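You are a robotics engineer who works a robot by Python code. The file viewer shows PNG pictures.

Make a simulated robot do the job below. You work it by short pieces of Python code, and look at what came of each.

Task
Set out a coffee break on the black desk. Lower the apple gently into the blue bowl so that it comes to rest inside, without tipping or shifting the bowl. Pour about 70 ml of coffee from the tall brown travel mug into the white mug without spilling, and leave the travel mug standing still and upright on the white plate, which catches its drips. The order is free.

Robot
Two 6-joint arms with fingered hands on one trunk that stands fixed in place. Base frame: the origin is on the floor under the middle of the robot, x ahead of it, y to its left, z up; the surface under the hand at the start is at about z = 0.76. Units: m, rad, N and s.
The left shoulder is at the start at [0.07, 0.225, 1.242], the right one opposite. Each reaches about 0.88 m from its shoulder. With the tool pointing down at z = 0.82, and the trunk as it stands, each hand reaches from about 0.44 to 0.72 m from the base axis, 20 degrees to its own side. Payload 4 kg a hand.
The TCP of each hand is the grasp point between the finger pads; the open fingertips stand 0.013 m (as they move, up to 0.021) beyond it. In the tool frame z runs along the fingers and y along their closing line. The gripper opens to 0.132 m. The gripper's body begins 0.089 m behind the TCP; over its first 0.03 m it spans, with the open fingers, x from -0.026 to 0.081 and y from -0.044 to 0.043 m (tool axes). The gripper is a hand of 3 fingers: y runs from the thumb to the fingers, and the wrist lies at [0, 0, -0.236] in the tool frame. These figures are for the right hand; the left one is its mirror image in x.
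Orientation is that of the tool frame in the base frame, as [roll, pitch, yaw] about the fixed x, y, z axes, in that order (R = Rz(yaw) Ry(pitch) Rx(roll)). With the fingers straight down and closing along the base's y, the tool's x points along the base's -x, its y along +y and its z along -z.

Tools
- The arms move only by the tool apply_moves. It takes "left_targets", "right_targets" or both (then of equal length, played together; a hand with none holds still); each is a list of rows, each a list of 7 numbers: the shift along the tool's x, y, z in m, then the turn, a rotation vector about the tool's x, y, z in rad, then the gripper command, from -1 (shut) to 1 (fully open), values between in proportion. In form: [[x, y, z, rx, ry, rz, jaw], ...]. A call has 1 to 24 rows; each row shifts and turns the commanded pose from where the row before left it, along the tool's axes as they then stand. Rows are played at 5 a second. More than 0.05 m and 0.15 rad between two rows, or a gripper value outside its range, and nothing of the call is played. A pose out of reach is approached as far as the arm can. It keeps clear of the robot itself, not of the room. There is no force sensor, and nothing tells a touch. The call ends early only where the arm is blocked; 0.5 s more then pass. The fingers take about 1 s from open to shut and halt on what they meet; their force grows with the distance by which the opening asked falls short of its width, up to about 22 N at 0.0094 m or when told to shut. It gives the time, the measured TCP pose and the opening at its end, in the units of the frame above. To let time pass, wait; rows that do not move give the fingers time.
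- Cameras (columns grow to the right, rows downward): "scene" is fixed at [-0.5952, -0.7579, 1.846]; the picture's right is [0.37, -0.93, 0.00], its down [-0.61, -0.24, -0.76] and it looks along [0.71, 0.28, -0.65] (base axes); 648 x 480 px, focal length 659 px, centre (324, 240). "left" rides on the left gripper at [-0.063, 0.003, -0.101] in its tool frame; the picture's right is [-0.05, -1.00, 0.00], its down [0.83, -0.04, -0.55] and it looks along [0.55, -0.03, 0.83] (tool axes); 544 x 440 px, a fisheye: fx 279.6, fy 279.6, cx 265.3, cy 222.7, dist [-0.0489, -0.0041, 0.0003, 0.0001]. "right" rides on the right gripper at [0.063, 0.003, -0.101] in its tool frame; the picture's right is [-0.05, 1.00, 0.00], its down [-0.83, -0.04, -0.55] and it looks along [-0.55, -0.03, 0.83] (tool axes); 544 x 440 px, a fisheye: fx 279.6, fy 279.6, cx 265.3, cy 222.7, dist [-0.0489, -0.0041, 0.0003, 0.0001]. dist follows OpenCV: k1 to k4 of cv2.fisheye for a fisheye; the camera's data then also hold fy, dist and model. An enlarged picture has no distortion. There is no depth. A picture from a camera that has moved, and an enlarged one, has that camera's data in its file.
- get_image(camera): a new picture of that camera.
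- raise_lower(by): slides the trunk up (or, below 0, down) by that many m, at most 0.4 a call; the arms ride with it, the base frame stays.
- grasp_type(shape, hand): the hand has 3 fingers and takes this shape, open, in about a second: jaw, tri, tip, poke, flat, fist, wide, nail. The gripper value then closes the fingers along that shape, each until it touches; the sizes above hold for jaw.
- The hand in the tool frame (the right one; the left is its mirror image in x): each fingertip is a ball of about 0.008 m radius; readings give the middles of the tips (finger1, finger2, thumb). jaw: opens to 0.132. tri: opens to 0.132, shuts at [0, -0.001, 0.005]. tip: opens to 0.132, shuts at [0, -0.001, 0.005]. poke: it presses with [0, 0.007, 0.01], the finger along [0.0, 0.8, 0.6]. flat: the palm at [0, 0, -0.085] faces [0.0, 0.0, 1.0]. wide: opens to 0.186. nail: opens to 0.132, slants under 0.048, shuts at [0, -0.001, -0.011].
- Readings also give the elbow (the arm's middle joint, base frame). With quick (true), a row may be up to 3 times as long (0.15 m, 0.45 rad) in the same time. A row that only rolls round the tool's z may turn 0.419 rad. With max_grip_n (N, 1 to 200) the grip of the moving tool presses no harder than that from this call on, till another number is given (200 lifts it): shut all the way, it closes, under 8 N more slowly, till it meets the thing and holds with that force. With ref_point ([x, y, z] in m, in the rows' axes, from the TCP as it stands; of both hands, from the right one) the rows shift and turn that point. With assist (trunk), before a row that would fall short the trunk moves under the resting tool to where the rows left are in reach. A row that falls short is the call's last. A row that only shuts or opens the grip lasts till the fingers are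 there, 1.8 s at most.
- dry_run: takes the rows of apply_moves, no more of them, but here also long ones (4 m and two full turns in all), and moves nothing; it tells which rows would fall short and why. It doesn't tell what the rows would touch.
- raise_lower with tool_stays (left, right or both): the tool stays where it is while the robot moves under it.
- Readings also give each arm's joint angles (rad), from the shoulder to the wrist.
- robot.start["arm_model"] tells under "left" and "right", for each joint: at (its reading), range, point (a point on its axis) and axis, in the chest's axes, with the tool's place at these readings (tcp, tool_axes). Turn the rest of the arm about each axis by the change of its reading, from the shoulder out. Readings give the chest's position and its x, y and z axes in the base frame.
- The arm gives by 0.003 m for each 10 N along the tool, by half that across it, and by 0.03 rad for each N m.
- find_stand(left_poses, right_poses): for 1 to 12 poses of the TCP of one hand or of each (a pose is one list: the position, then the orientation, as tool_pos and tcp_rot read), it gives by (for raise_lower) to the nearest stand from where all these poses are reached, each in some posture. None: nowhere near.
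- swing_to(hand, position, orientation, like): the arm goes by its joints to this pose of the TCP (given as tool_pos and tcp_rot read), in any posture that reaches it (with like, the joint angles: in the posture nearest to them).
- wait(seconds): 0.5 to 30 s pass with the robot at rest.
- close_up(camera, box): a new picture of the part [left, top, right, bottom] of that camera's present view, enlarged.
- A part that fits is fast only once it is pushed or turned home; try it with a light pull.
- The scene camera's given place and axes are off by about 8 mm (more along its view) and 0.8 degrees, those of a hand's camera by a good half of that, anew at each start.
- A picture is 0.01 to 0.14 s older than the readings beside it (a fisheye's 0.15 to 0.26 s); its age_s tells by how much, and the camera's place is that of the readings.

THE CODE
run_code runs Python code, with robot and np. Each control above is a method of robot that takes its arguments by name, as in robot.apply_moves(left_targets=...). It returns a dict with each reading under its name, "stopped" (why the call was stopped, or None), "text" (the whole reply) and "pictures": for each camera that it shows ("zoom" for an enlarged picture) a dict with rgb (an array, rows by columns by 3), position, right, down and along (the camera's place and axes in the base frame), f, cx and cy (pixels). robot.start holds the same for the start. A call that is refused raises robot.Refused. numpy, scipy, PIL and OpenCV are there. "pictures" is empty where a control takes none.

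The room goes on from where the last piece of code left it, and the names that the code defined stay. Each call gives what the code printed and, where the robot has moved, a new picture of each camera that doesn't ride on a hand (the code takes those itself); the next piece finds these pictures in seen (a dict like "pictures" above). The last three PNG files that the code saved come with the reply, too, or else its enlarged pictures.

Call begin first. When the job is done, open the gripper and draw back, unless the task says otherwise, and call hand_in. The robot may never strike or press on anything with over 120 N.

Request:
begin()

```text
The code runs in /workdir/runs/start0.
clock: 0.0
left_tool_pos: [0.5474, 0.2262, 1.1282]
left_tcp_rot: [-3.14, -0.006, 3.141]
left_finger_gap: 0.1319
left_shape: jaw
left_fingertips: [[-0.0118, 0.0737, 0.0055], [0.0118, 0.074, 0.0048], [0.0001, -0.0754, 0.0032]]
left_joint angles: [2.69, 0.0, 0.0, 1.686, -0.002, -0.99, 1.571]
left_elbow: [0.237, 0.2232, 1.5203]
right_tool_pos: [0.6584, -0.2248, 0.9392]
right_tcp_rot: [3.141, -0.001, -3.14]
right_finger_gap: 0.1317
right_shape: jaw
right_fingertips: [[0.0117, 0.0742, 0.0044], [-0.0125, 0.0739, 0.0054], [0.0003, -0.075, 0.004]]
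right_joint angles: [2.049, 0.0, 0.0, 1.155, 0.0, -0.876, -1.571]
right_elbow: [0.372, -0.2239, 1.363]
trunk travel left (down, up): [-0.775, 0.065]
chest position: [0.0242, 0.0005, 1.2413]
chest axes: [[0.9998, 0.0, -0.0192], [0.0, 1.0, 0.0], [0.0192, 0.0, 0.9998]]
at 0 s; pictures: scene
```

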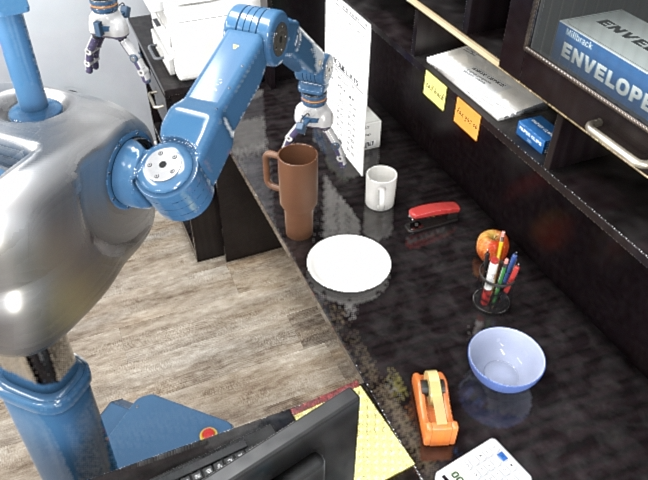

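```python
from PIL import Image
import json
print(robot.start.keys())
print(robot.start['arm_model'])
def save(p,name,scale=1):
    im=Image.fromarray(np.asarray(p['rgb']).astype(np.uint8))
    if scale!=1: im=im.resize((int(im.width*scale),int(im.height*scale)),Image.LANCZOS)
    im.save(name)
r=robot.get_image(camera='right'); pr=r['pictures']['right']; save(pr,'r.png',2)
print({k:v for k,v in pr.items() if k!='rgb'})
r=robot.get_image(camera='left'); pl=r['pictures']['left']; save(pl,'l.png',2)
r=robot.get_image(camera='scene'); ps=r['pictures']['scene']; save(ps,'s.png',2)
print({k:v for k,v in ps.items() if k!='rgb'})
print(r['text'])
```

```text
dict_keys(['stopped', 'text', 'clock', 'left_tool_pos', 'left_tcp_rot', 'left_finger_gap', 'left_shape', 'left_fingertips', 'left_joint angles', 'left_elbow', 'right_tool_pos', 'right_tcp_rot', 'right_finger_gap', 'right_shape', 'right_fingertips', 'right_joint angles', 'right_elbow', 'trunk travel left (down, up)', 'chest position', 'chest axes', 'pictures', 'arm_model'])
{'left': {'at': [2.69025, 0.0, 0.0, 1.68546, -0.00105, -0.99013, 1.5708], 'range': [[-1.15192, 2.96706], [-0.40143, 2.56563], [0.0, 0.0], [0.03491, 2.51327], [-2.86234, 2.86234], [-2.00713, 2.00713], [-3.00197, 3.00197]], 'point': [[0.0461, 0.155, 0.0013], [0.0461, 0.225, 0.0013], [0.0867, 0.225, 0.0892], [0.2084, 0.225, 0.2817], [0.3108, 0.225, 0.2545], [0.4952, 0.225, 0.1423], [0.4971, 0.225, 0.0873]], 'axis': [[0.0, -1.0, 0.0], [-0.9081, 0.0, 0.4188], [0.0, 0.0, 0.0], [0.0, 1.0, 0.0], [-0.8542, 0.0, 0.52], [-0.0005, -1.0, -0.0009], [-0.0339, -0.0009, 0.9994]], 'slides': [False, False, False, False, False, False, False], 'tcp': [0.5032, 0.2252, -0.094], 'tool_axes': [[-0.9994, 0.0005, -0.0339], [0.0005, 1.0, 0.0009], [0.0339, 0.0009, -0.9994]]}, 'right':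 {'at': [2.04919, 0.0, 0.0, 1.15523, 0.0, -0.87685, -1.5708], 'range': [[-1.15192, 2.96706], [-0.40143, 2.56563], [0.0, 0.0], [0.03491, 2.51327], [-2.86234, 2.86234], [-2.00713, 2.00713], [-3.00197, 3.00197]], 'point': [[0.0461, -0.155, 0.0013], [0.0461, -0.225, 0.0013], [0.1312, -0.225, 0.0475], [0.3439, -0.225, 0.1289], [0.4426, -0.225, 0.0906], [0.6135, -0.225, -0.0414], [0.6155, -0.225, -0.0963]], 'axis': [[0.0, -1.0, 0.0], [0.4773, 0.0, -0.8787], [0.0, 0.0, 0.0], [0.0, 1.0, 0.0], [0.7914, 0.0, -0.6113], [0.0, -1.0, 0.0], [0.0363, 0.0, -0.9993]], 'slides': [False, False, False, False, False, False, False], 'tcp': [0.622, -0.225, -0.2775], 'tool_axes': [[-0.9993, 0.0, -0.0363], [0.0, 1.0, 0.0], [0.0363, 0.0, -0.9993]]}}
{'position': array([ 0.5951, -0.2223,  1.0385]), 'right': array([5.220e-02, 9.986e-01, 6.000e-04]), 'down': array([ 0.8321, -0.0438,  0.5529]), 'along': array([ 0.5522, -0.0283, -0.8333]), 'f': 279.6, 'cx': 265.3, 'cy': 222.7, 'fy': 279.6, 'dist': array([-0.0489, -0.0041,  0.0003,  0.0001]), 'model': 'fisheye', 'age_s': 0.223}
{'position': array([-0.5952, -0.7579,  1.846 ]), 'right': array([ 0.3656, -0.9308,  0.    ]), 'down': array([-0.6065, -0.2383, -0.7585]), 'along': array([ 0.706 ,  0.2773, -0.6517]), 'f': 659.4, 'cx': 324.0, 'cy': 240.0, 'age_s': 0.097}
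taken
at 0 s; pictures: r.png, l.png, s.png
```

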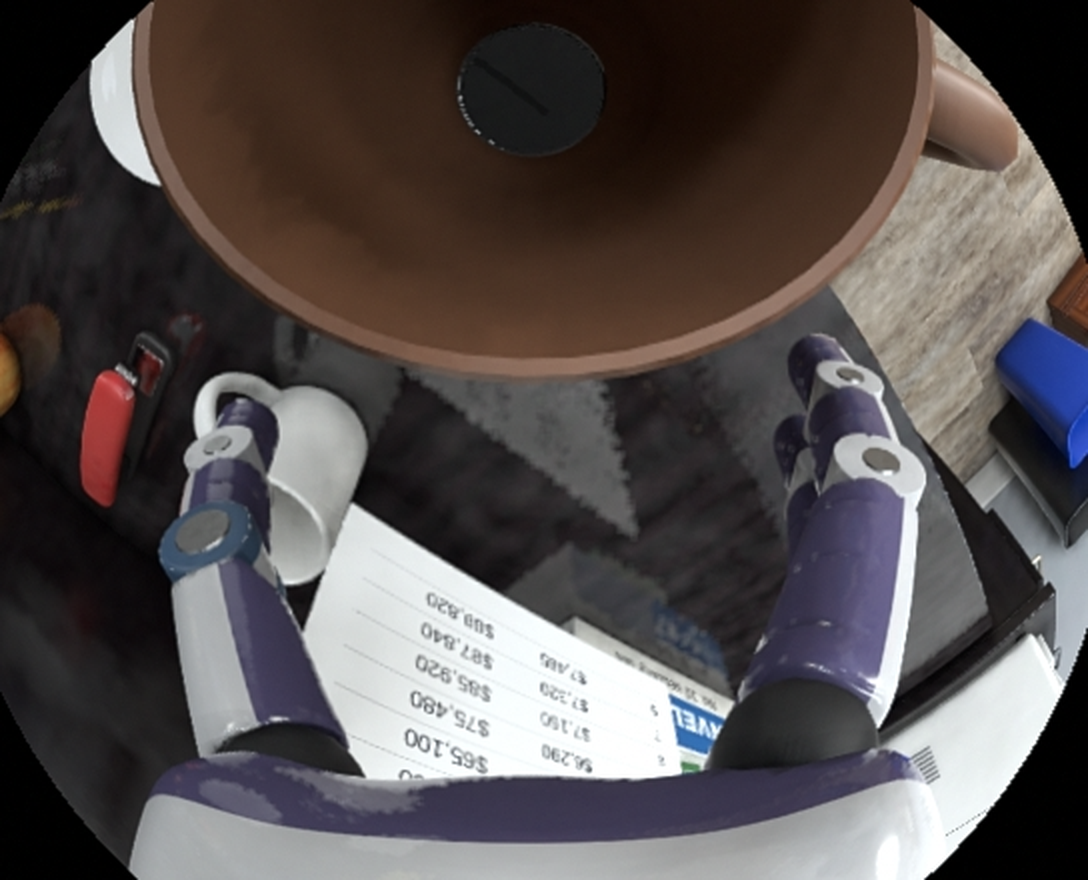

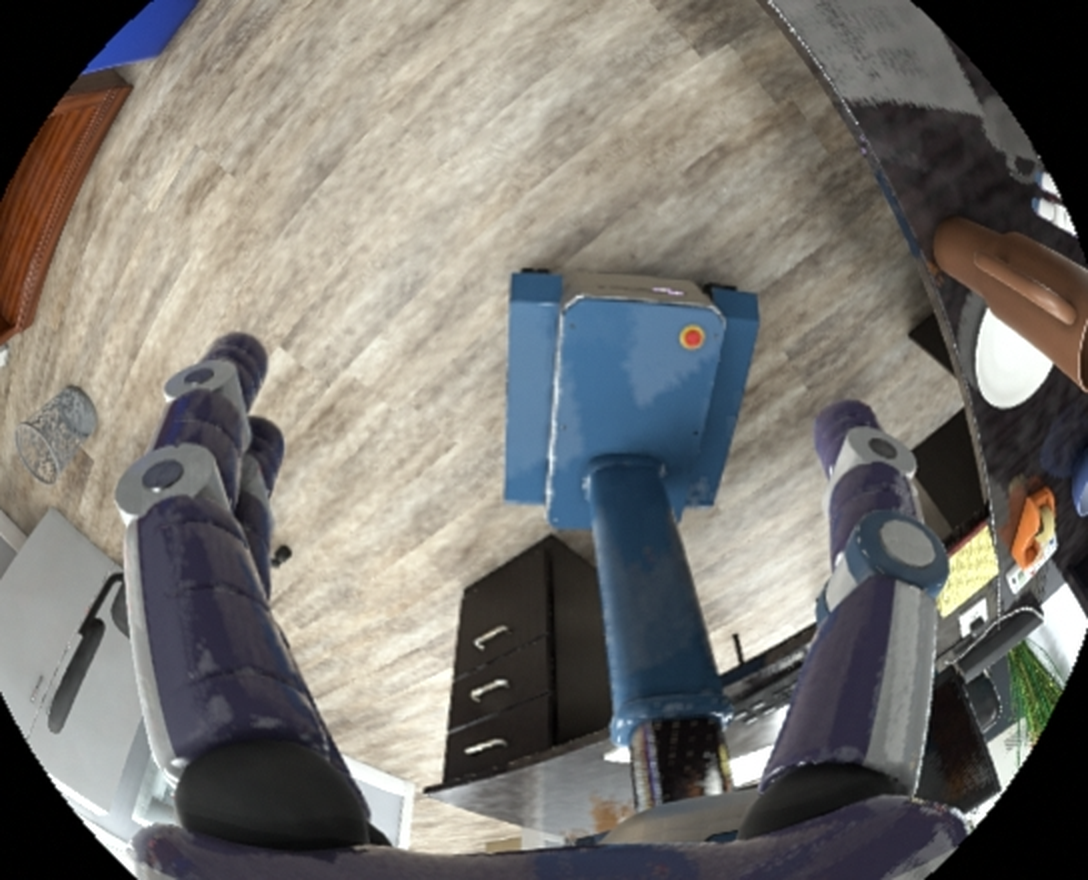

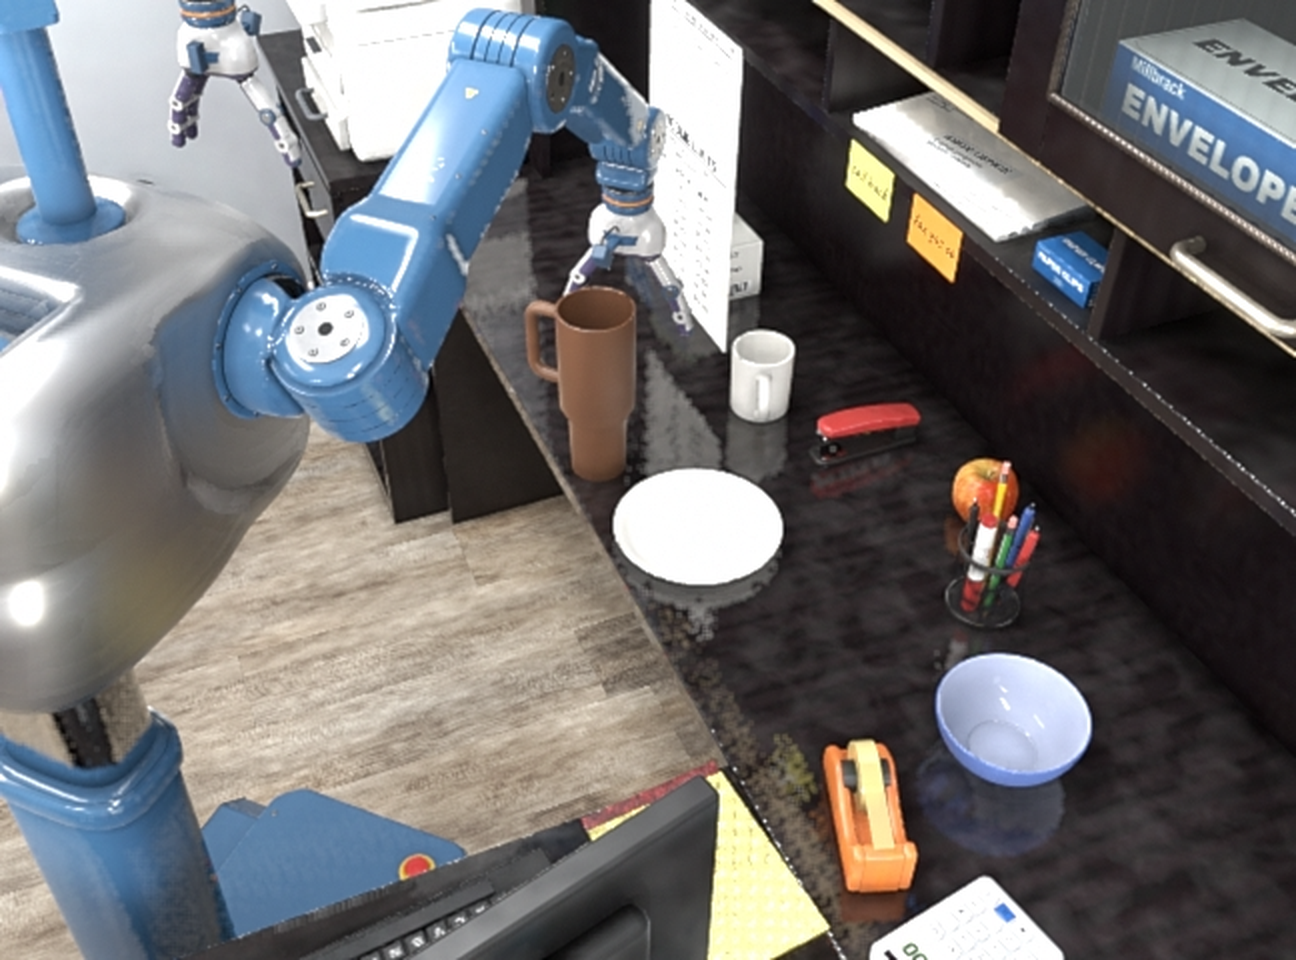

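```python
import cv2
from scipy.spatial.transform import Rotation as Rot
def ray(p,u,v):
    if p.get('model')=='fisheye':
        K=np.array([[p['f'],0,p['cx']],[0,p['fy'],p['cy']],[0,0,1]])
        xd=(u-p['cx'])/p['f']; yd=(v-p['cy'])/p['fy']
        td=np.hypot(xd,yd); k=p['dist']; t=td
        for i in range(20):
            t=td/(1+k[0]*t**2+k[1]*t**4+k[2]*t**6+k[3]*t**8)
        s=np.sin(t)/max(td,1e-12)
        d=xd*s*p['right']+yd*s*p['down']+np.cos(t)*p['along']
    else:
        d=(u-p['cx'])/p['f']*p['right']+(v-p['cy'])/p['f']*p['down']+p['along']
    return d/np.linalg.norm(d)
def onz(p,u,v,z):
    d=ray(p,u,v); o=p['position']; return o+d*(z-o[2])/d[2]
def proj(p,X):
    X=np.atleast_2d(X)-p['position']
    x=X@p['right'];y=X@p['down'];z=X@p['along']
    if p.get('model')=='fisheye':
        r=np.hypot(x,y); t=np.arctan2(r,z);k=p['dist']
        td=t*(1+k[0]*t**2+k[1]*t**4+k[2]*t**6+k[3]*t**8)
        s=td/np.maximum(r,1e-12)
        return np.c_[p['cx']+p['f']*x*s,p['cy']+p['fy']*y*s]
    return np.c_[p['cx']+p['f']*x/z,p['cy']+p['f']*y/z]
for n,(u,v,z) in dict(tm=(299,231,.76),plate=(349,263,.775),mug=(380,201,.76),apple=(492,245,.80),pens=(491,300,.76),bowl=(502,372,.76),bowlrim=(507,358,.83),stapler=(433,218,.78),tape=(435,410,.78),paper=(363,175,.76),edge1=(282,247,.76),edge2=(360,383,.76),back1=(390,127,.76),back2=(648,380,.76)).items():
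    print(n,onz(ps,u,v,z).round(3))
z=robot.close_up(camera='scene',box=[250,120,430,300]); save(z['pictures']['zoom'],'z1.png'); z1=z['pictures']['zoom']
print({k:v for k,v in z1.items() if k!='rgb'}, z1['rgb'].shape)
z=robot.close_up(camera='scene',box=[420,210,600,410]); save(z['pictures']['zoom'],'z2.png'); z2=z['pictures']['zoom']
```

```text
tm [ 0.591 -0.223  0.76 ]
plate [ 0.508 -0.389  0.775]
mug [ 0.788 -0.378  0.76 ]
apple [ 0.669 -0.697  0.8  ]
pens [ 0.525 -0.728  0.76 ]
bowl [ 0.328 -0.787  0.76 ]
bowlrim [ 0.307 -0.788  0.83 ]
stapler [ 0.744 -0.534  0.78 ]
tape [ 0.174 -0.683  0.78 ]
paper [ 0.887 -0.295  0.76 ]
edge1 [ 0.518 -0.208  0.76 ]
edge2 [ 0.196 -0.525  0.76 ]
back1 [ 1.167 -0.29   0.76 ]
back2 [ 0.416 -1.066  0.76 ]
{'position': array([-0.5952, -0.7579,  1.846 ]), 'right': array([ 0.3656, -0.9308,  0.    ]), 'down': array([-0.6065, -0.2383, -0.7585]), 'along': array([ 0.706 ,  0.2773, -0.6517]), 'f': 1758.4, 'cx': 281.3, 'cy': 320.0, 'age_s': 0.097} (480, 648, 3)
at 0 s; pictures: z1.png, z2.png
```

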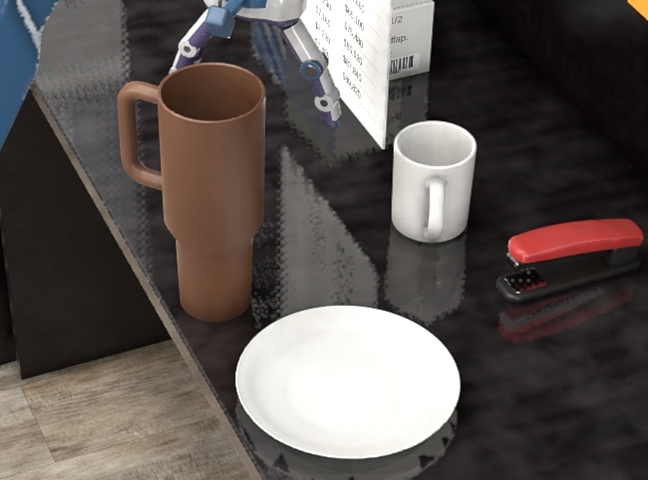

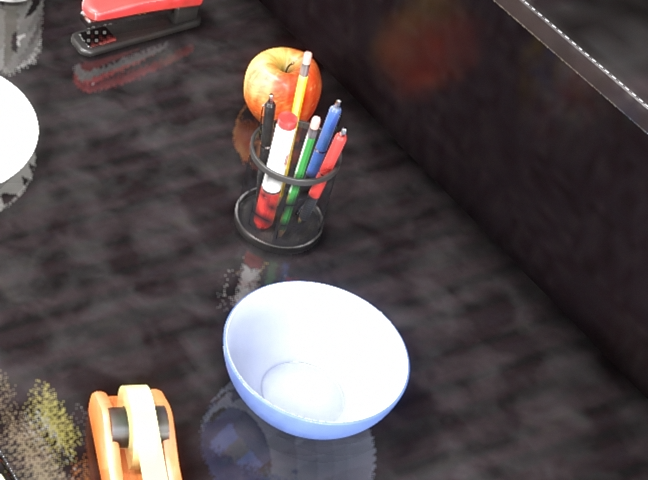

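```python
ST={'last':robot.start}
def upd(r):
    if 'right_tool_pos' in r: ST['last']=r
    return r
def pose(h='right'):
    r=ST['last']; return np.array(r[h+'_tool_pos']),Rot.from_euler('xyz',r[h+'_tcp_rot']).as_matrix()
GR={'right':1.0,'left':1.0}
def rows_between(p0,R0,p1,R1,g,step=0.03,astep=0.1,n=None):
    rv=Rot.from_matrix(R0.T@R1).as_rotvec()
    if n is None: n=max(1,int(np.ceil(max(np.linalg.norm(p1-p0)/step,np.linalg.norm(rv)/astep))))
    rows=[];R=R0.copy()
    for i in range(n):
        rows.append(list(R.T@((p1-p0)/n))+list(rv/n)+[g])
        R=R@Rot.from_rotvec(rv/n).as_matrix()
    return [[float(x) for x in r] for r in rows]
def status(h='right'):
    r=ST['last']; print('t',r['clock'],h,'pos',r[h+'_tool_pos'],'rot',r[h+'_tcp_rot'],'gap',r[h+'_finger_gap'],'q',r[h+'_joint angles'],'elb',r[h+'_elbow'],'chest',r['chest position'],'stopped',r['stopped'])
def play(rows,h='right',**kw):
    for i in range(0,len(rows),24):
        r=upd(robot.apply_moves(**{h+'_targets':rows[i:i+24]},**kw))
        if r['stopped']: print('STOPPED',r['text']); return r
    return r
def move(p1=None,R1=None,h='right',g=None,step=0.03,astep=0.1,n=None,**kw):
    p0,R0=pose(h)
    p1=p0 if p1 is None else np.array(p1,float); R1=R0 if R1 is None else R1
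    if g is not None: GR[h]=g
    r=play(rows_between(p0,R0,p1,R1,GR[h],step,astep,n),h,**kw); status(h); return r
PICS={}
def snap(cam,key=None,fn=None,scale=2):
    p=robot.get_image(camera=cam)['pictures'][cam]
    if key: PICS[key]=p
    if fn: save(p,fn,scale)
    return p
def zoom(cam,box,key=None,fn=None,scale=1):
    p=robot.close_up(camera=cam,box=[int(b) for b in box])['pictures']['zoom']
    if key: PICS[key]=p
    if fn: save(p,fn,scale)
    return p
PICS['r0']=pr;PICS['l0']=pl;PICS['s0']=ps;PICS['z1']=z1;PICS['z2']=z2
p0,R0=pose()
move(p0+[0,0,0.06]); snap('right','r1','r1.png')
move(p0+[0,0,0.16]); snap('right','r2','r2.png')
```

```text
t 1.7 right pos [0.6564, -0.2265, 0.9985] rot [3.141, -0.003, -3.14] gap 0.1317 q [2.173, 0.003, 0.0, 1.192, -0.003, -0.967, -1.573] elb [0.3529, -0.2282, 1.401] chest [0.0241, 0.0005, 1.2413] stopped None
t 3.1 right pos [0.6583, -0.2252, 1.0989] rot [3.141, -0.003, -3.14] gap 0.1317 q [2.314, -0.002, 0.0, 1.122, 0.002, -1.176, -1.569] elb [0.3274, -0.2232, 1.4399] chest [0.0243, 0.0004, 1.2412] stopped None
at 3 s; pictures: scene, r1.png, r2.png
```

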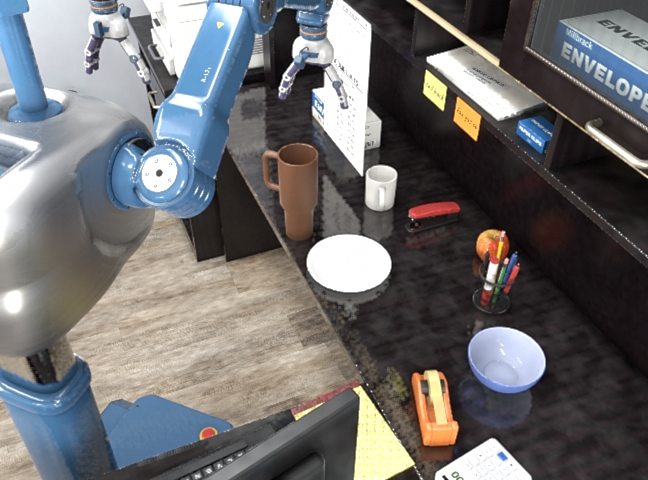

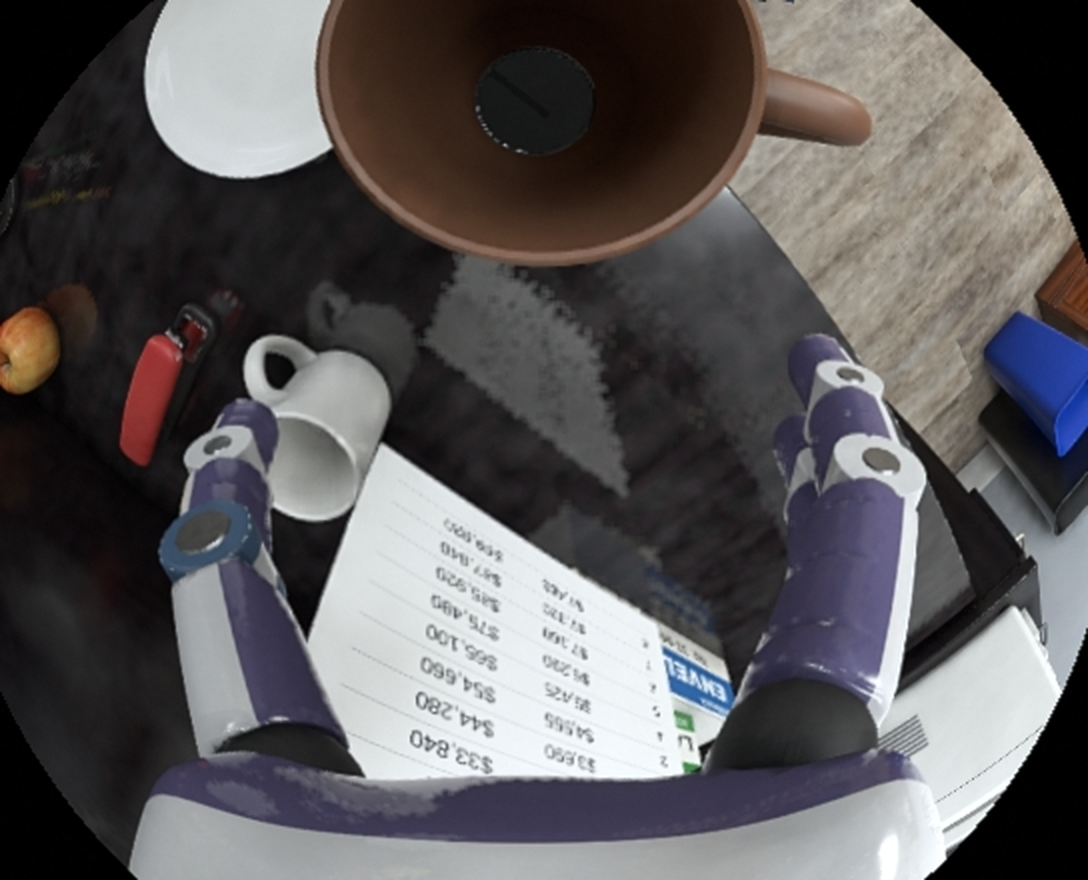

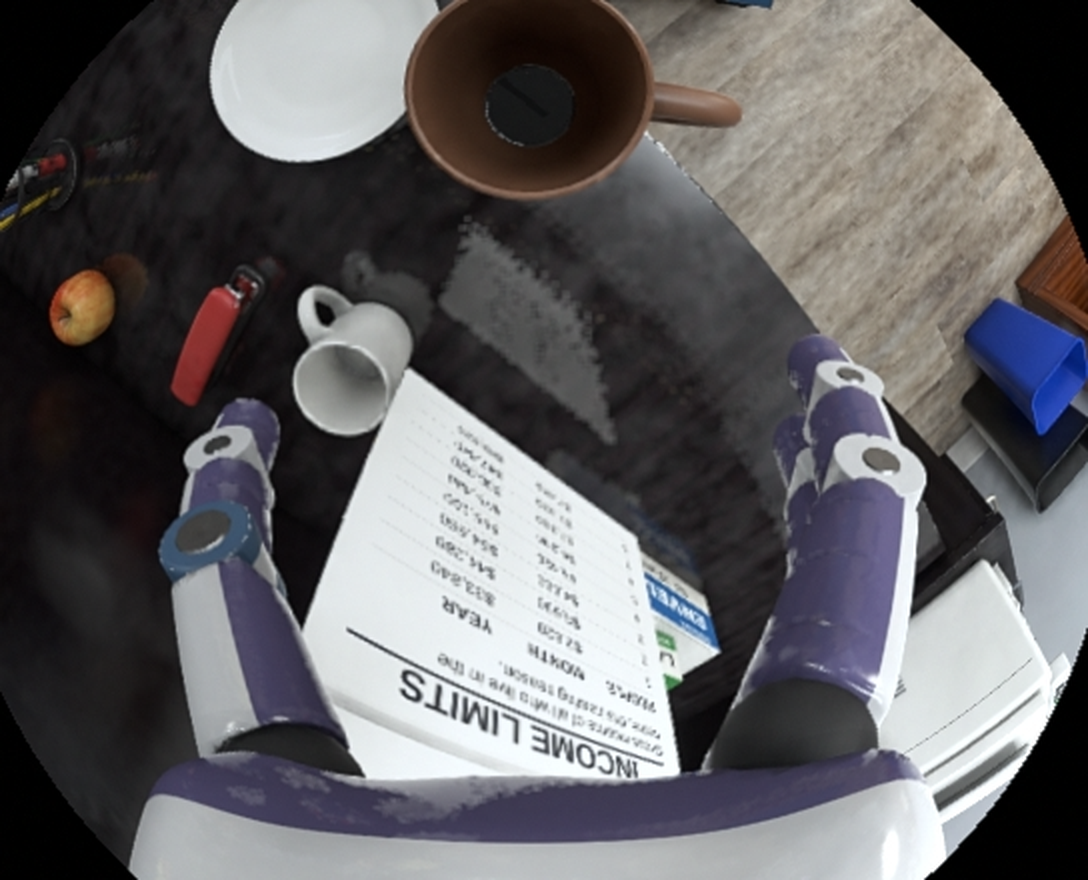

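```python
def tri(obs):
    A=np.zeros((3,3));b=np.zeros(3);L=[]
    for k,u,v in obs:
        p=PICS[k];d=ray(p,u,v);M=np.eye(3)-np.outer(d,d);A+=M;b+=M@p['position'];L.append((p,M))
    X=np.linalg.solve(A,b)
    return X.round(4),[round(float(np.linalg.norm(M@(X-p['position']))),4) for p,M in L]
def h(u,v): return ((u+.5)/2-.5,(v+.5)/2-.5)
PICS['s2']=seen['scene']
print('paper c1',tri([('r0',*h(352,504)),('r1',*h(384,444)),('r2',*h(408,368)),('s0',*h(726,351))]))
print('paper c2',tri([('r0',*h(668,682)),('r1',*h(657,618)),('r2',*h(637,536)),('s2',312,111)]))
print('apple',tri([('r1',*h(22,350)),('r2',*h(83,307)),('s0',*h(985,490))]))
print('mug rim',tri([('r2',*h(342,388)),('s0',*h(763,348))]))
print('tm rim',tri([('r2',*h(530,88)),('s0',*h(595,309))]))
zoom('scene',[300,0,648,258],'z3','z3.png',2)
```

```text
paper c1 (array([ 0.7677, -0.323 ,  0.8333]), [0.0054, 0.0052, 0.0024, 0.0126])
paper c2 (array([ 0.8402, -0.1637,  0.9247]), [0.0296, 0.0149, 0.0115, 0.0341])
apple (array([ 0.6774, -0.6933,  0.7852]), [0.0041, 0.0045, 0.0075])
mug rim (array([ 0.7738, -0.3747,  0.8531]), [0.0068, 0.0068])
tm rim (array([ 0.5835, -0.2244,  0.9986]), [0.0035, 0.0035])
at 3 s; pictures: z3.png
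```

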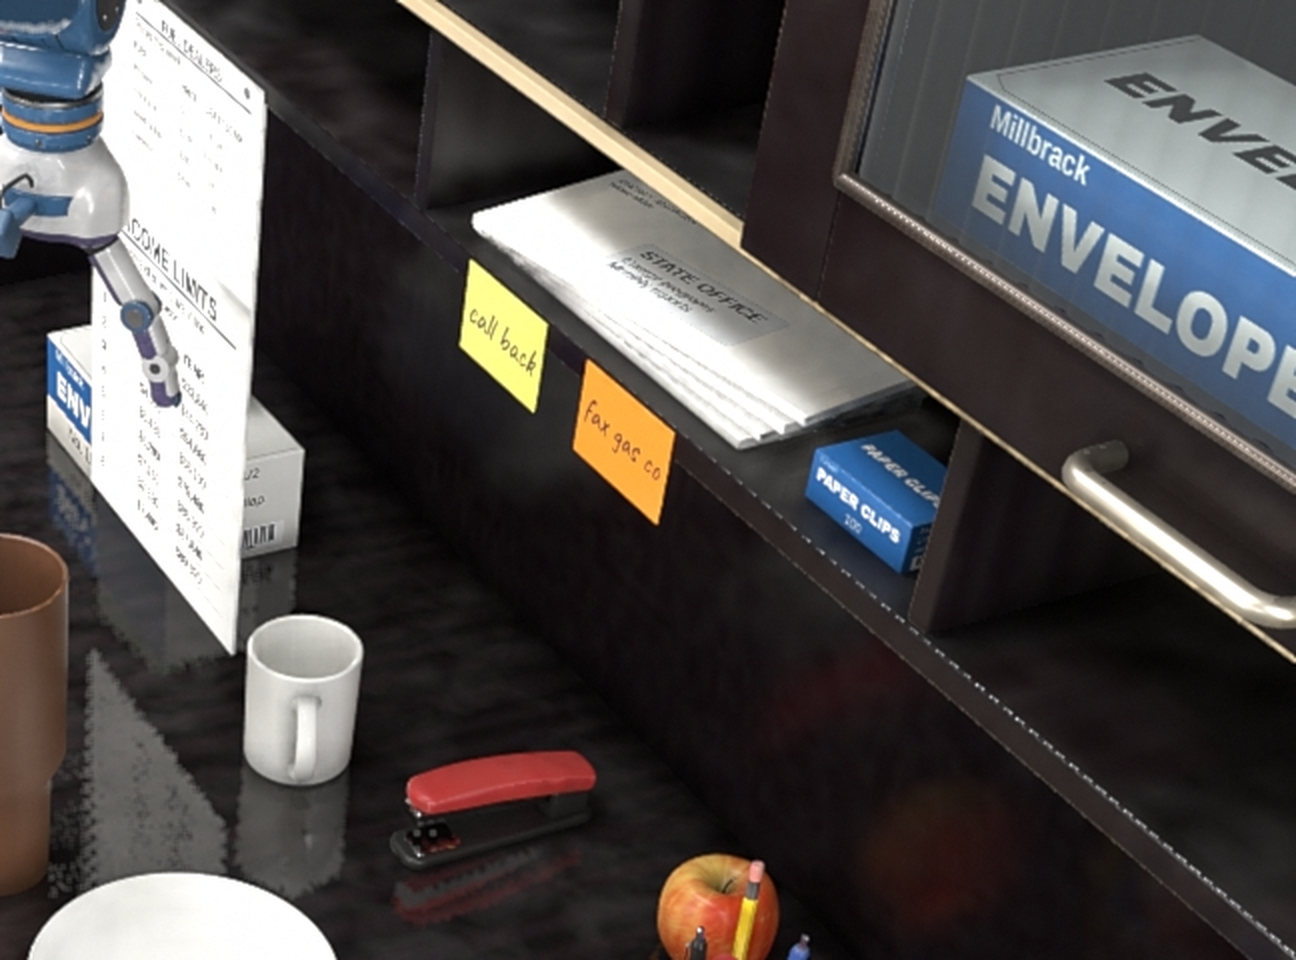

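```python
from scipy.optimize import least_squares
AM=robot.start['arm_model']
def fk_chest(hand,q):
    m=AM[hand]; R=np.eye(3); t=np.zeros(3); pts=[]
    for i in range(7):
        p=np.array(m['point'][i]); ax=np.array(m['axis'][i])
        pts.append(R@p+t)
        if np.linalg.norm(ax)<.5: continue
        Ri=Rot.from_rotvec(ax/np.linalg.norm(ax)*(q[i]-m['at'][i])).as_matrix()
        t=t+R@(p-Ri@p); R=R@Ri
    return R@np.array(m['tcp'])+t, R@np.array(m['tool_axes']).T, np.array(pts)
def chest(dz=0):
    r=ST['last']; return np.array(r['chest position'])+[0,0,dz], np.array(r['chest axes']).T
def fk(hand,q,dz=0):
    c,C=chest(dz); p,R,pts=fk_chest(hand,q); return c+C@p, C@R, pts@C.T+c
p,R,pts=fk('right',ST['last']['right_joint angles']); print(p,pose()[0]);print(R.round(3));print(pose()[1].round(3));print(pts.round(3), ST['last']['chest axes'])
IDX=[0,1,3,4,5,6]
def ik(hand,p,R,q0=None,dz=0):
    m=AM[hand]; rg=np.array(m['range'])[IDX]
    q0=np.array(ST['last'][hand+'_joint angles'] if q0 is None else q0,float)
    def f(x):
        q=np.zeros(7);q[IDX]=x;pp,RR,_=fk(hand,q,dz)
        return np.r_[pp-p,0.2*Rot.from_matrix(R.T@RR).as_rotvec()]
    s=least_squares(f,np.clip(q0[IDX],rg[:,0]+1e-4,rg[:,1]-1e-4),bounds=(rg[:,0],rg[:,1]))
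    q=np.zeros(7);q[IDX]=s.x
    return q,np.linalg.norm(s.fun)
def ik_all(hand,p,R,dz=0,n=25):
    rg=np.array(AM[hand]['range']); rng=np.random.default_rng(0); out=[]
    for i in range(n):
        q,e=ik(hand,p,R,rng.uniform(rg[:,0],rg[:,1]+1e-9),dz)
        if e<1e-3 and not any(np.abs(q-o).max()<.05 for o in out): out.append(q)
    return out
A_=np.array([1,1,0])/2**.5; D_=np.array([1,-1,0])/2**.5
def ad(X): X=np.array(X); return np.round([X@A_,X@D_,X[2]],3)
def W(a,d,z): return a*A_+d*D_+np.array([0,0,z])
def onplane(p,u,v,n,c):
    d=ray(p,u,v);o=p['position'];return o+d*(c-o@n)/(d@n)
z3=PICS['z3']
for n,(u,v) in dict(papertop=(265,100),paperbot=(234,655),note1=(470,260),note1b=(535,412),note2=(585,360),note2b=(657,523),edge=(1290,950),handle=(1075,470)).items():
    print(n,ad(onplane(z3,*h(u,v),D_,0.771)))
for uv in [(240,170),(282,247),(330,335),(360,383),(415,465),(293,410),(100,475)]:
    print(uv,ad(onz(ps,*uv,0.76)))
```

```text
[ 0.63798298 -0.22349141  1.11190841] [ 0.6583 -0.2252  1.0989]
[[-1.     0.001  0.016]
 [ 0.001  1.     0.001]
 [-0.016  0.001 -1.   ]]
[[-1.    -0.002 -0.003]
 [-0.002  1.     0.001]
 [ 0.003  0.001 -1.   ]]
[[ 0.07  -0.155  1.242]
 [ 0.07  -0.225  1.242]
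 [ 0.142 -0.224  1.307]
 [ 0.328 -0.224  1.438]
 [ 0.434 -0.224  1.428]
 [ 0.634 -0.224  1.348]
 [ 0.635 -0.224  1.293]] [[0.9998, 0.0, -0.0194], [0.0, 1.0, 0.0001], [0.0194, -0.0001, 0.9998]]
papertop [0.29  0.771 1.257]
paperbot [0.297 0.771 0.853]
note1 [0.052 0.771 1.262]
note1b [-0.023  0.771  1.212]
note2 [-0.059  0.771  1.259]
note2b [-0.136  0.771  1.21 ]
edge [-0.529  0.771  1.257]
handle [-0.372  0.771  1.369]
(240, 170) [0.583 0.522 0.76 ]
(282, 247) [0.219 0.513 0.76 ]
(330, 335) [-0.093  0.506  0.76 ]
(360, 383) [-0.233  0.51   0.76 ]
(415, 465) [-0.436  0.522  0.76 ]
(293, 410) [-0.239  0.362  0.76 ]
(100, 475) [-0.229 -0.004  0.76 ]
at 3 s; pictures: none, as the robot has not moved
```

```python
za=zoom('right',[185,0,385,130],'za','za.png',2)
print({k:v for k,v in za.items() if k!='rgb'},za['rgb'].shape)
zb=zoom('right',[230,20,300,85],'zb','zb.png',2)
zc=zoom('scene',[250,135,350,245],'zc','zc.png',2)
```

```text
{'position': array([ 0.5961, -0.2216,  1.2007]), 'right': array([5.190e-02, 9.986e-01, 1.000e-04]), 'down': array([ 0.8326, -0.0433,  0.5521]), 'along': array([ 0.5514, -0.0286, -0.8338]), 'f': 507.1, 'cx': 208.8, 'cy': 671.3, 'age_s': 0.204} (544, 544, 3)
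at 3 s; pictures: za.png, zb.png, zc.png
```

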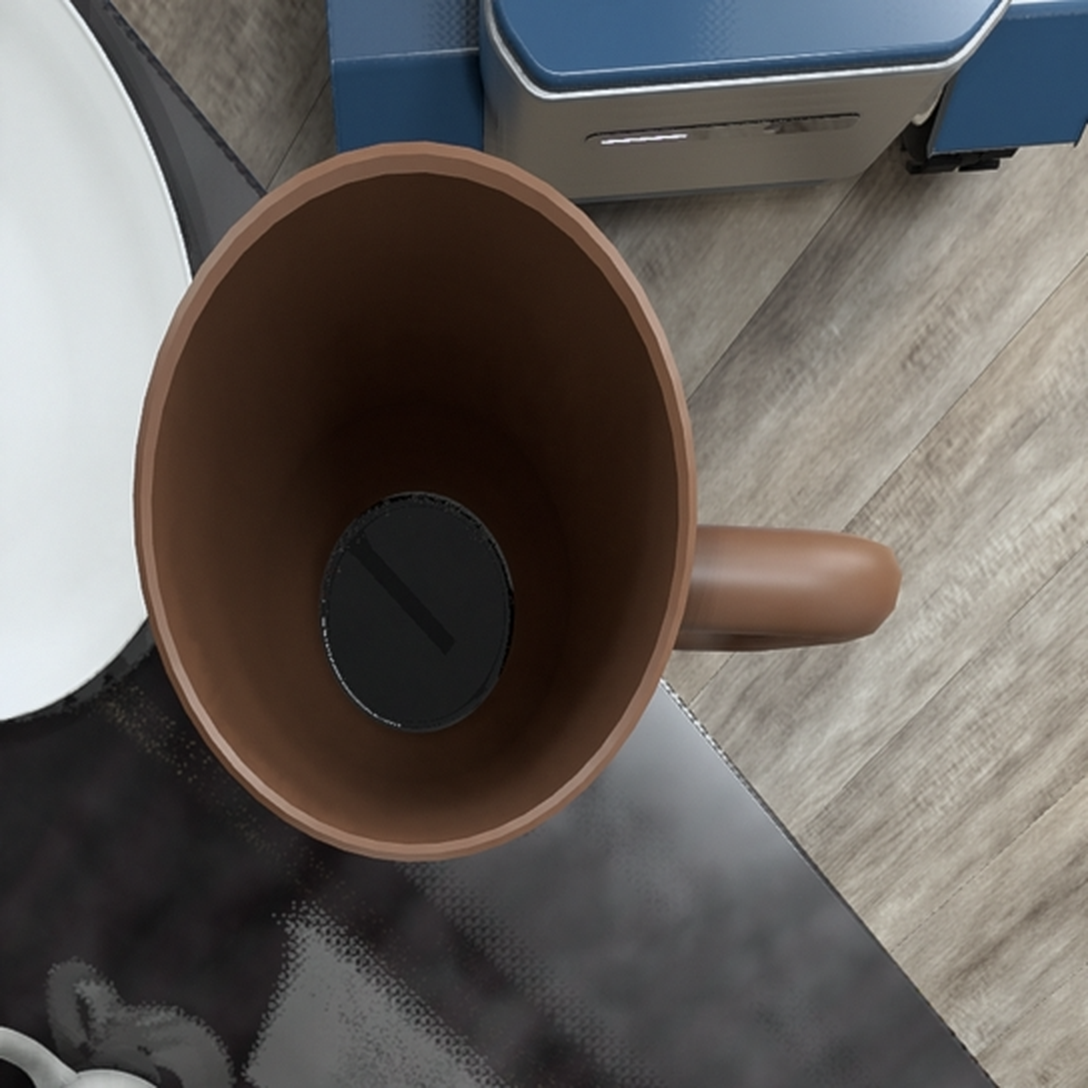

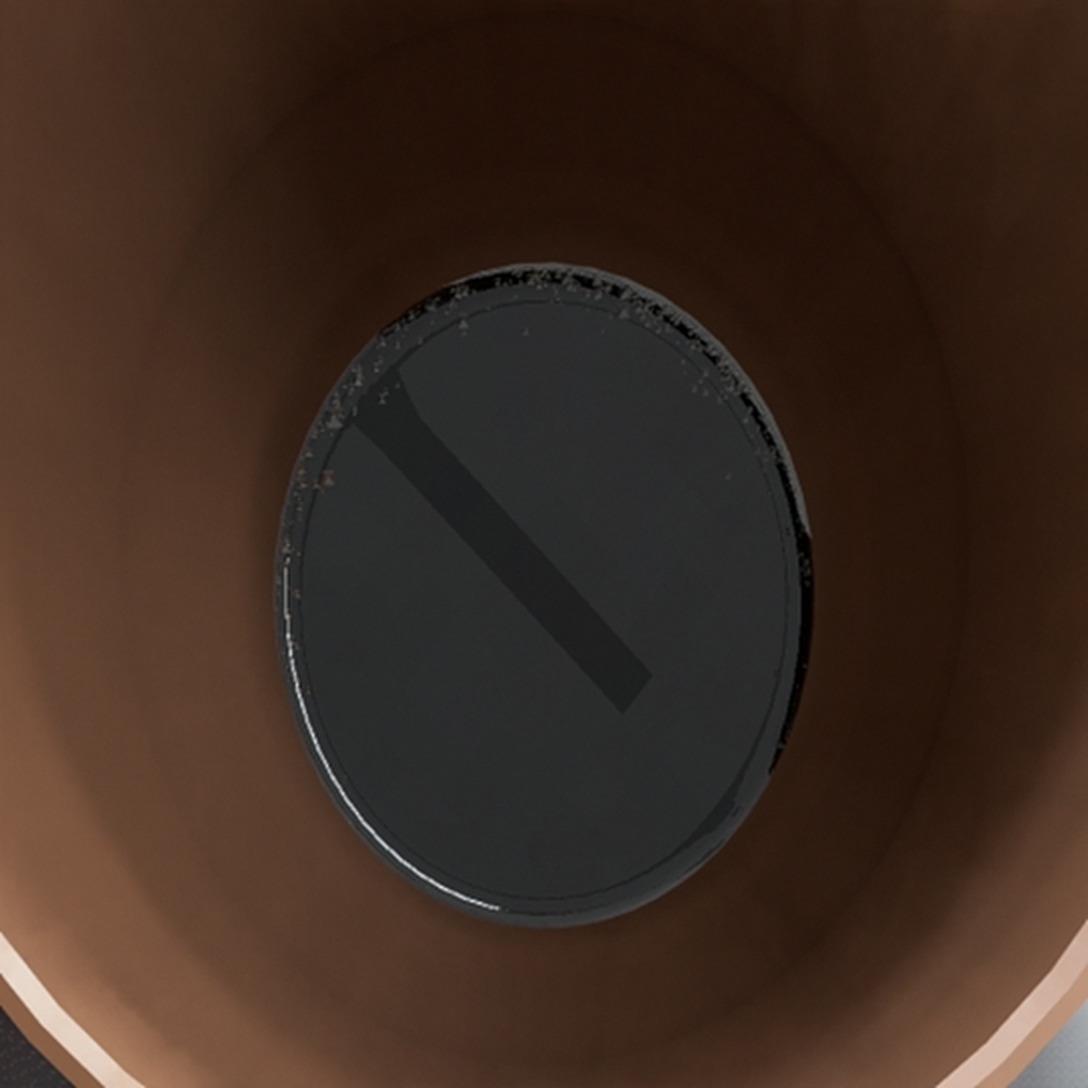

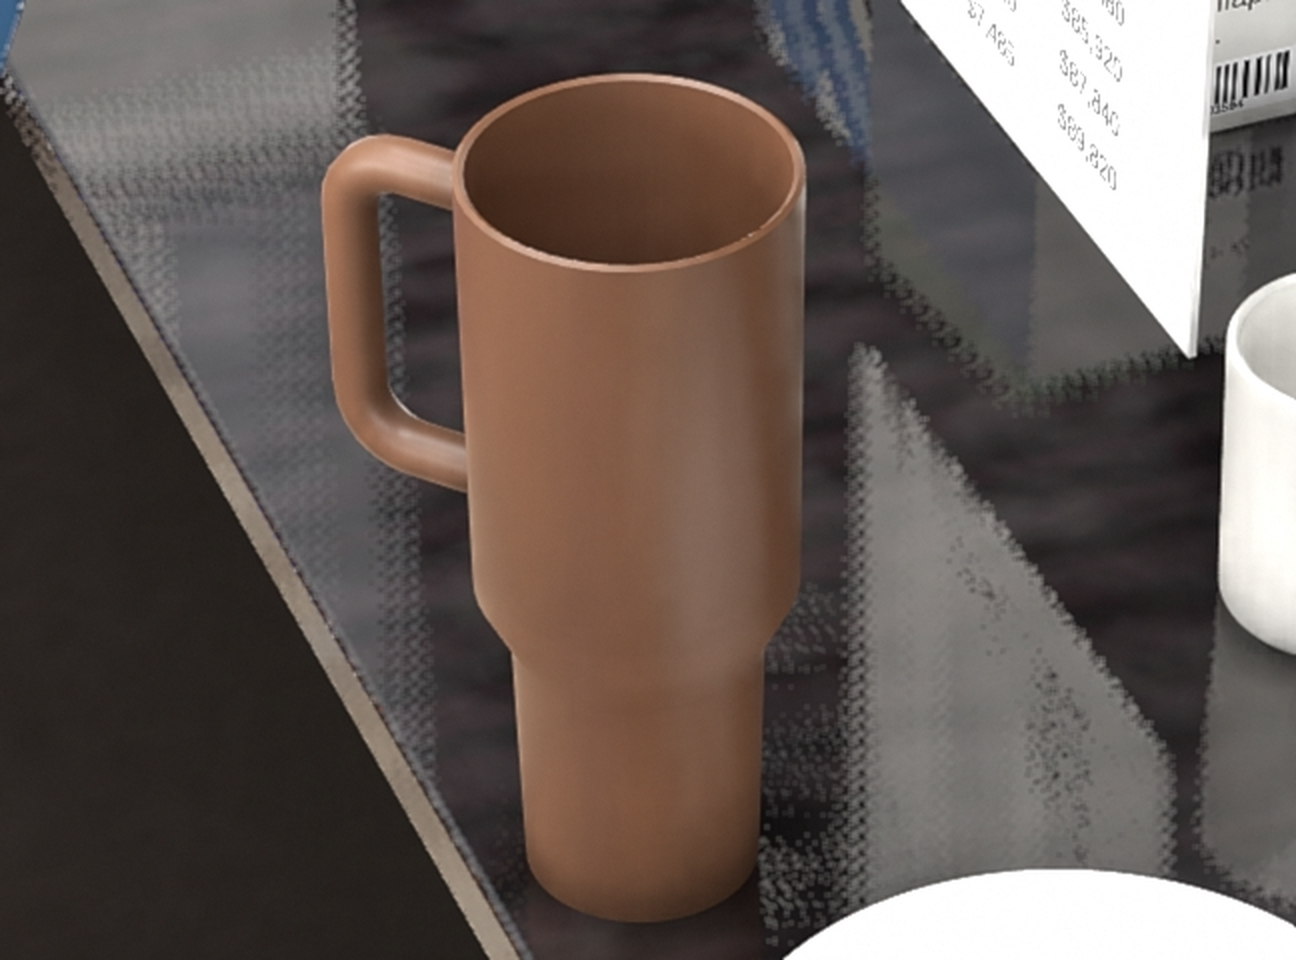

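```python
from scipy.ndimage import map_coordinates, gaussian_filter
def circ(c,r,n=180,e1=(1,0,0),e2=(0,1,0)):
    t=np.linspace(0,2*np.pi,n,endpoint=False); return np.array(c)+r*(np.outer(np.cos(t),e1)+np.outer(np.sin(t),e2))
def edgepts(key,c,r,feat,w=4,sign=-1,n=90,minstr=5,sel=None):
    p=PICS[key]; im=gaussian_filter(feat(p['rgb'].astype(float)),0.6)
    P=circ(c,r,n); uv=proj(p,P); uv2=proj(p,circ(c,r*1.02,n)); out=[]
    tg=np.roll(uv,-1,0)-np.roll(uv,1,0); nn=np.c_[tg[:,1],-tg[:,0]]; nn/=np.linalg.norm(nn,axis=1)[:,None]
    nn*=np.sign(np.sum(nn*(uv2-uv),1))[:,None]
    s=np.arange(-w,w+.01,.1)
    for i in range(n):
        if sel is not None and not sel(i*360/n): continue
        q=uv[i]+s[:,None]*nn[i]
        if q.min()<2 or q[:,0].max()>im.shape[1]-3 or q[:,1].max()>im.shape[0]-3: continue
        v=map_coordinates(im,[q[:,1],q[:,0]],order=3); g=sign*np.gradient(v,s); j=g.argmax()
        if g[j]>minstr and 0<j<len(s)-1: out.append(q[j])
    return np.array(out)
def fitcirc(obs,x0,fixz=None):
    R={k:np.array([ray(PICS[k],*uv) for uv in pts]) for k,pts in obs.items()}
    def f(x):
        z=x[2] if fixz is None else fixz; res=[]
        for k,d in R.items():
            o=PICS[k]['position']; t=(z-o[2])/d[:,2]; X=o+d*t[:,None]
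            res+=list((np.hypot(X[:,0]-x[0],X[:,1]-x[1])-x[3])/t*300)
        return np.array(res)
    s=least_squares(f,x0,loss='soft_l1',f_scale=0.3); 
    if fixz is not None: s.x[2]=fixz
    return s.x,np.median(np.abs(s.fun))
def overlay(key,curves,fn,scale=2,pts=None):
    p=PICS[key]; im=cv2.resize(np.ascontiguousarray(p['rgb']).astype(np.uint8),None,fx=scale,fy=scale,interpolation=cv2.INTER_CUBIC)
    for C in curves:
        for u,v in proj(p,C): cv2.circle(im,(int(round((u+.5)*scale-.5)),int(round((v+.5)*scale-.5))),1,(0,255,0),-1)
    if pts is not None:
        for u,v in pts: cv2.circle(im,(int(round((u+.5)*scale-.5)),int(round((v+.5)*scale-.5))),1,(255,0,0),-1)
    Image.fromarray(im).save(fn)
H=lambda L:[h(*x) for x in L]
obs={'r0':H([(133,30),(137,110),(160,185),(540,380),(931,40),(920,155)]),
     'r1':H([(315,70),(330,150),(545,265),(767,60),(758,135)]),
     'r2':H([(404,90),(530,199),(655,80)])}
x,e=fitcirc(obs,[.585,-.225,1.0,.05]);print(x,e)
fb=lambda im:(im[...,0]-im[...,2])
for it in range(2):
    obs={k:edgepts(k,x[:3],x[3],fb,w=3,minstr=4) for k in ['r0','r1','r2']}
    x,e=fitcirc(obs,x);print('rim',x,e,[len(o) for o in obs.values()])
TMrim=x
o2={k:edgepts(k,x[:3],x[3],fb,w=8,minstr=4) for k in ['za']}
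print('za',fitcirc(o2,x,fixz=x[2]))
obs={'r0':H([(457,90),(606,88),(532,22),(532,156)]),'r1':H([(475,100),(596,100),(536,46),(536,154)]),'r2':H([(485,105),(575,105),(530,64),(530,147)])}
x,e=fitcirc(obs,[.585,-.225,.82,.035]);print(x,e)
for it in range(2):
    obs={k:edgepts(k,x[:3],x[3],fb,w=3,sign=1,minstr=2) for k in ['r0','r1','r2']}
    x,e=fitcirc(obs,x);print('coffee',x,e,[len(o) for o in obs.values()])
TMcof=x
o2={k:edgepts(k,x[:3],x[3],fb,w=14,sign=1,minstr=1) for k in ['zb']}
print('zb',fitcirc(o2,x,fixz=x[2]))
overlay('r1',[circ(TMrim[:3],TMrim[3]),circ(x[:3],x[3])],'o1.png')
overlay('za',[circ(TMrim[:3],TMrim[3]),circ(x[:3],x[3])],'o2.png')
overlay('zc',[circ(TMrim[:3],TMrim[3]),circ(x[:3],x[3]),circ([x[0],x[1],.76],.035)],'o3.png')
```

```text
[ 0.57633983 -0.22077398  0.9805673   0.04900436] 0.96390311300004
rim [ 0.5757098  -0.22078894  0.97975953  0.04972786] 0.9648350130609551 [45, 48, 55]
rim [ 0.57554701 -0.22081095  0.97939719  0.05004178] 1.0034134042879452 [45, 45, 49]
za (array([ 0.57946531, -0.22132484,  0.97939719,  0.04814599]), np.float64(0.07539245128376658))
[ 0.57959701 -0.22086225  0.8077635   0.02991096] 0.6178284574559972
coffee [ 0.58000774 -0.22114007  0.8094142   0.02993579] 0.5946981737053382 [90, 90, 90]
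coffee [ 0.57995542 -0.2211248   0.80868221  0.03002726] 0.6083138445447325 [90, 90, 90]
zb (array([ 0.58223602, -0.22133393,  0.80868221,  0.03074863]), np.float64(0.04463100493379486))
at 3 s; pictures: o1.png, o2.png, o3.png
```

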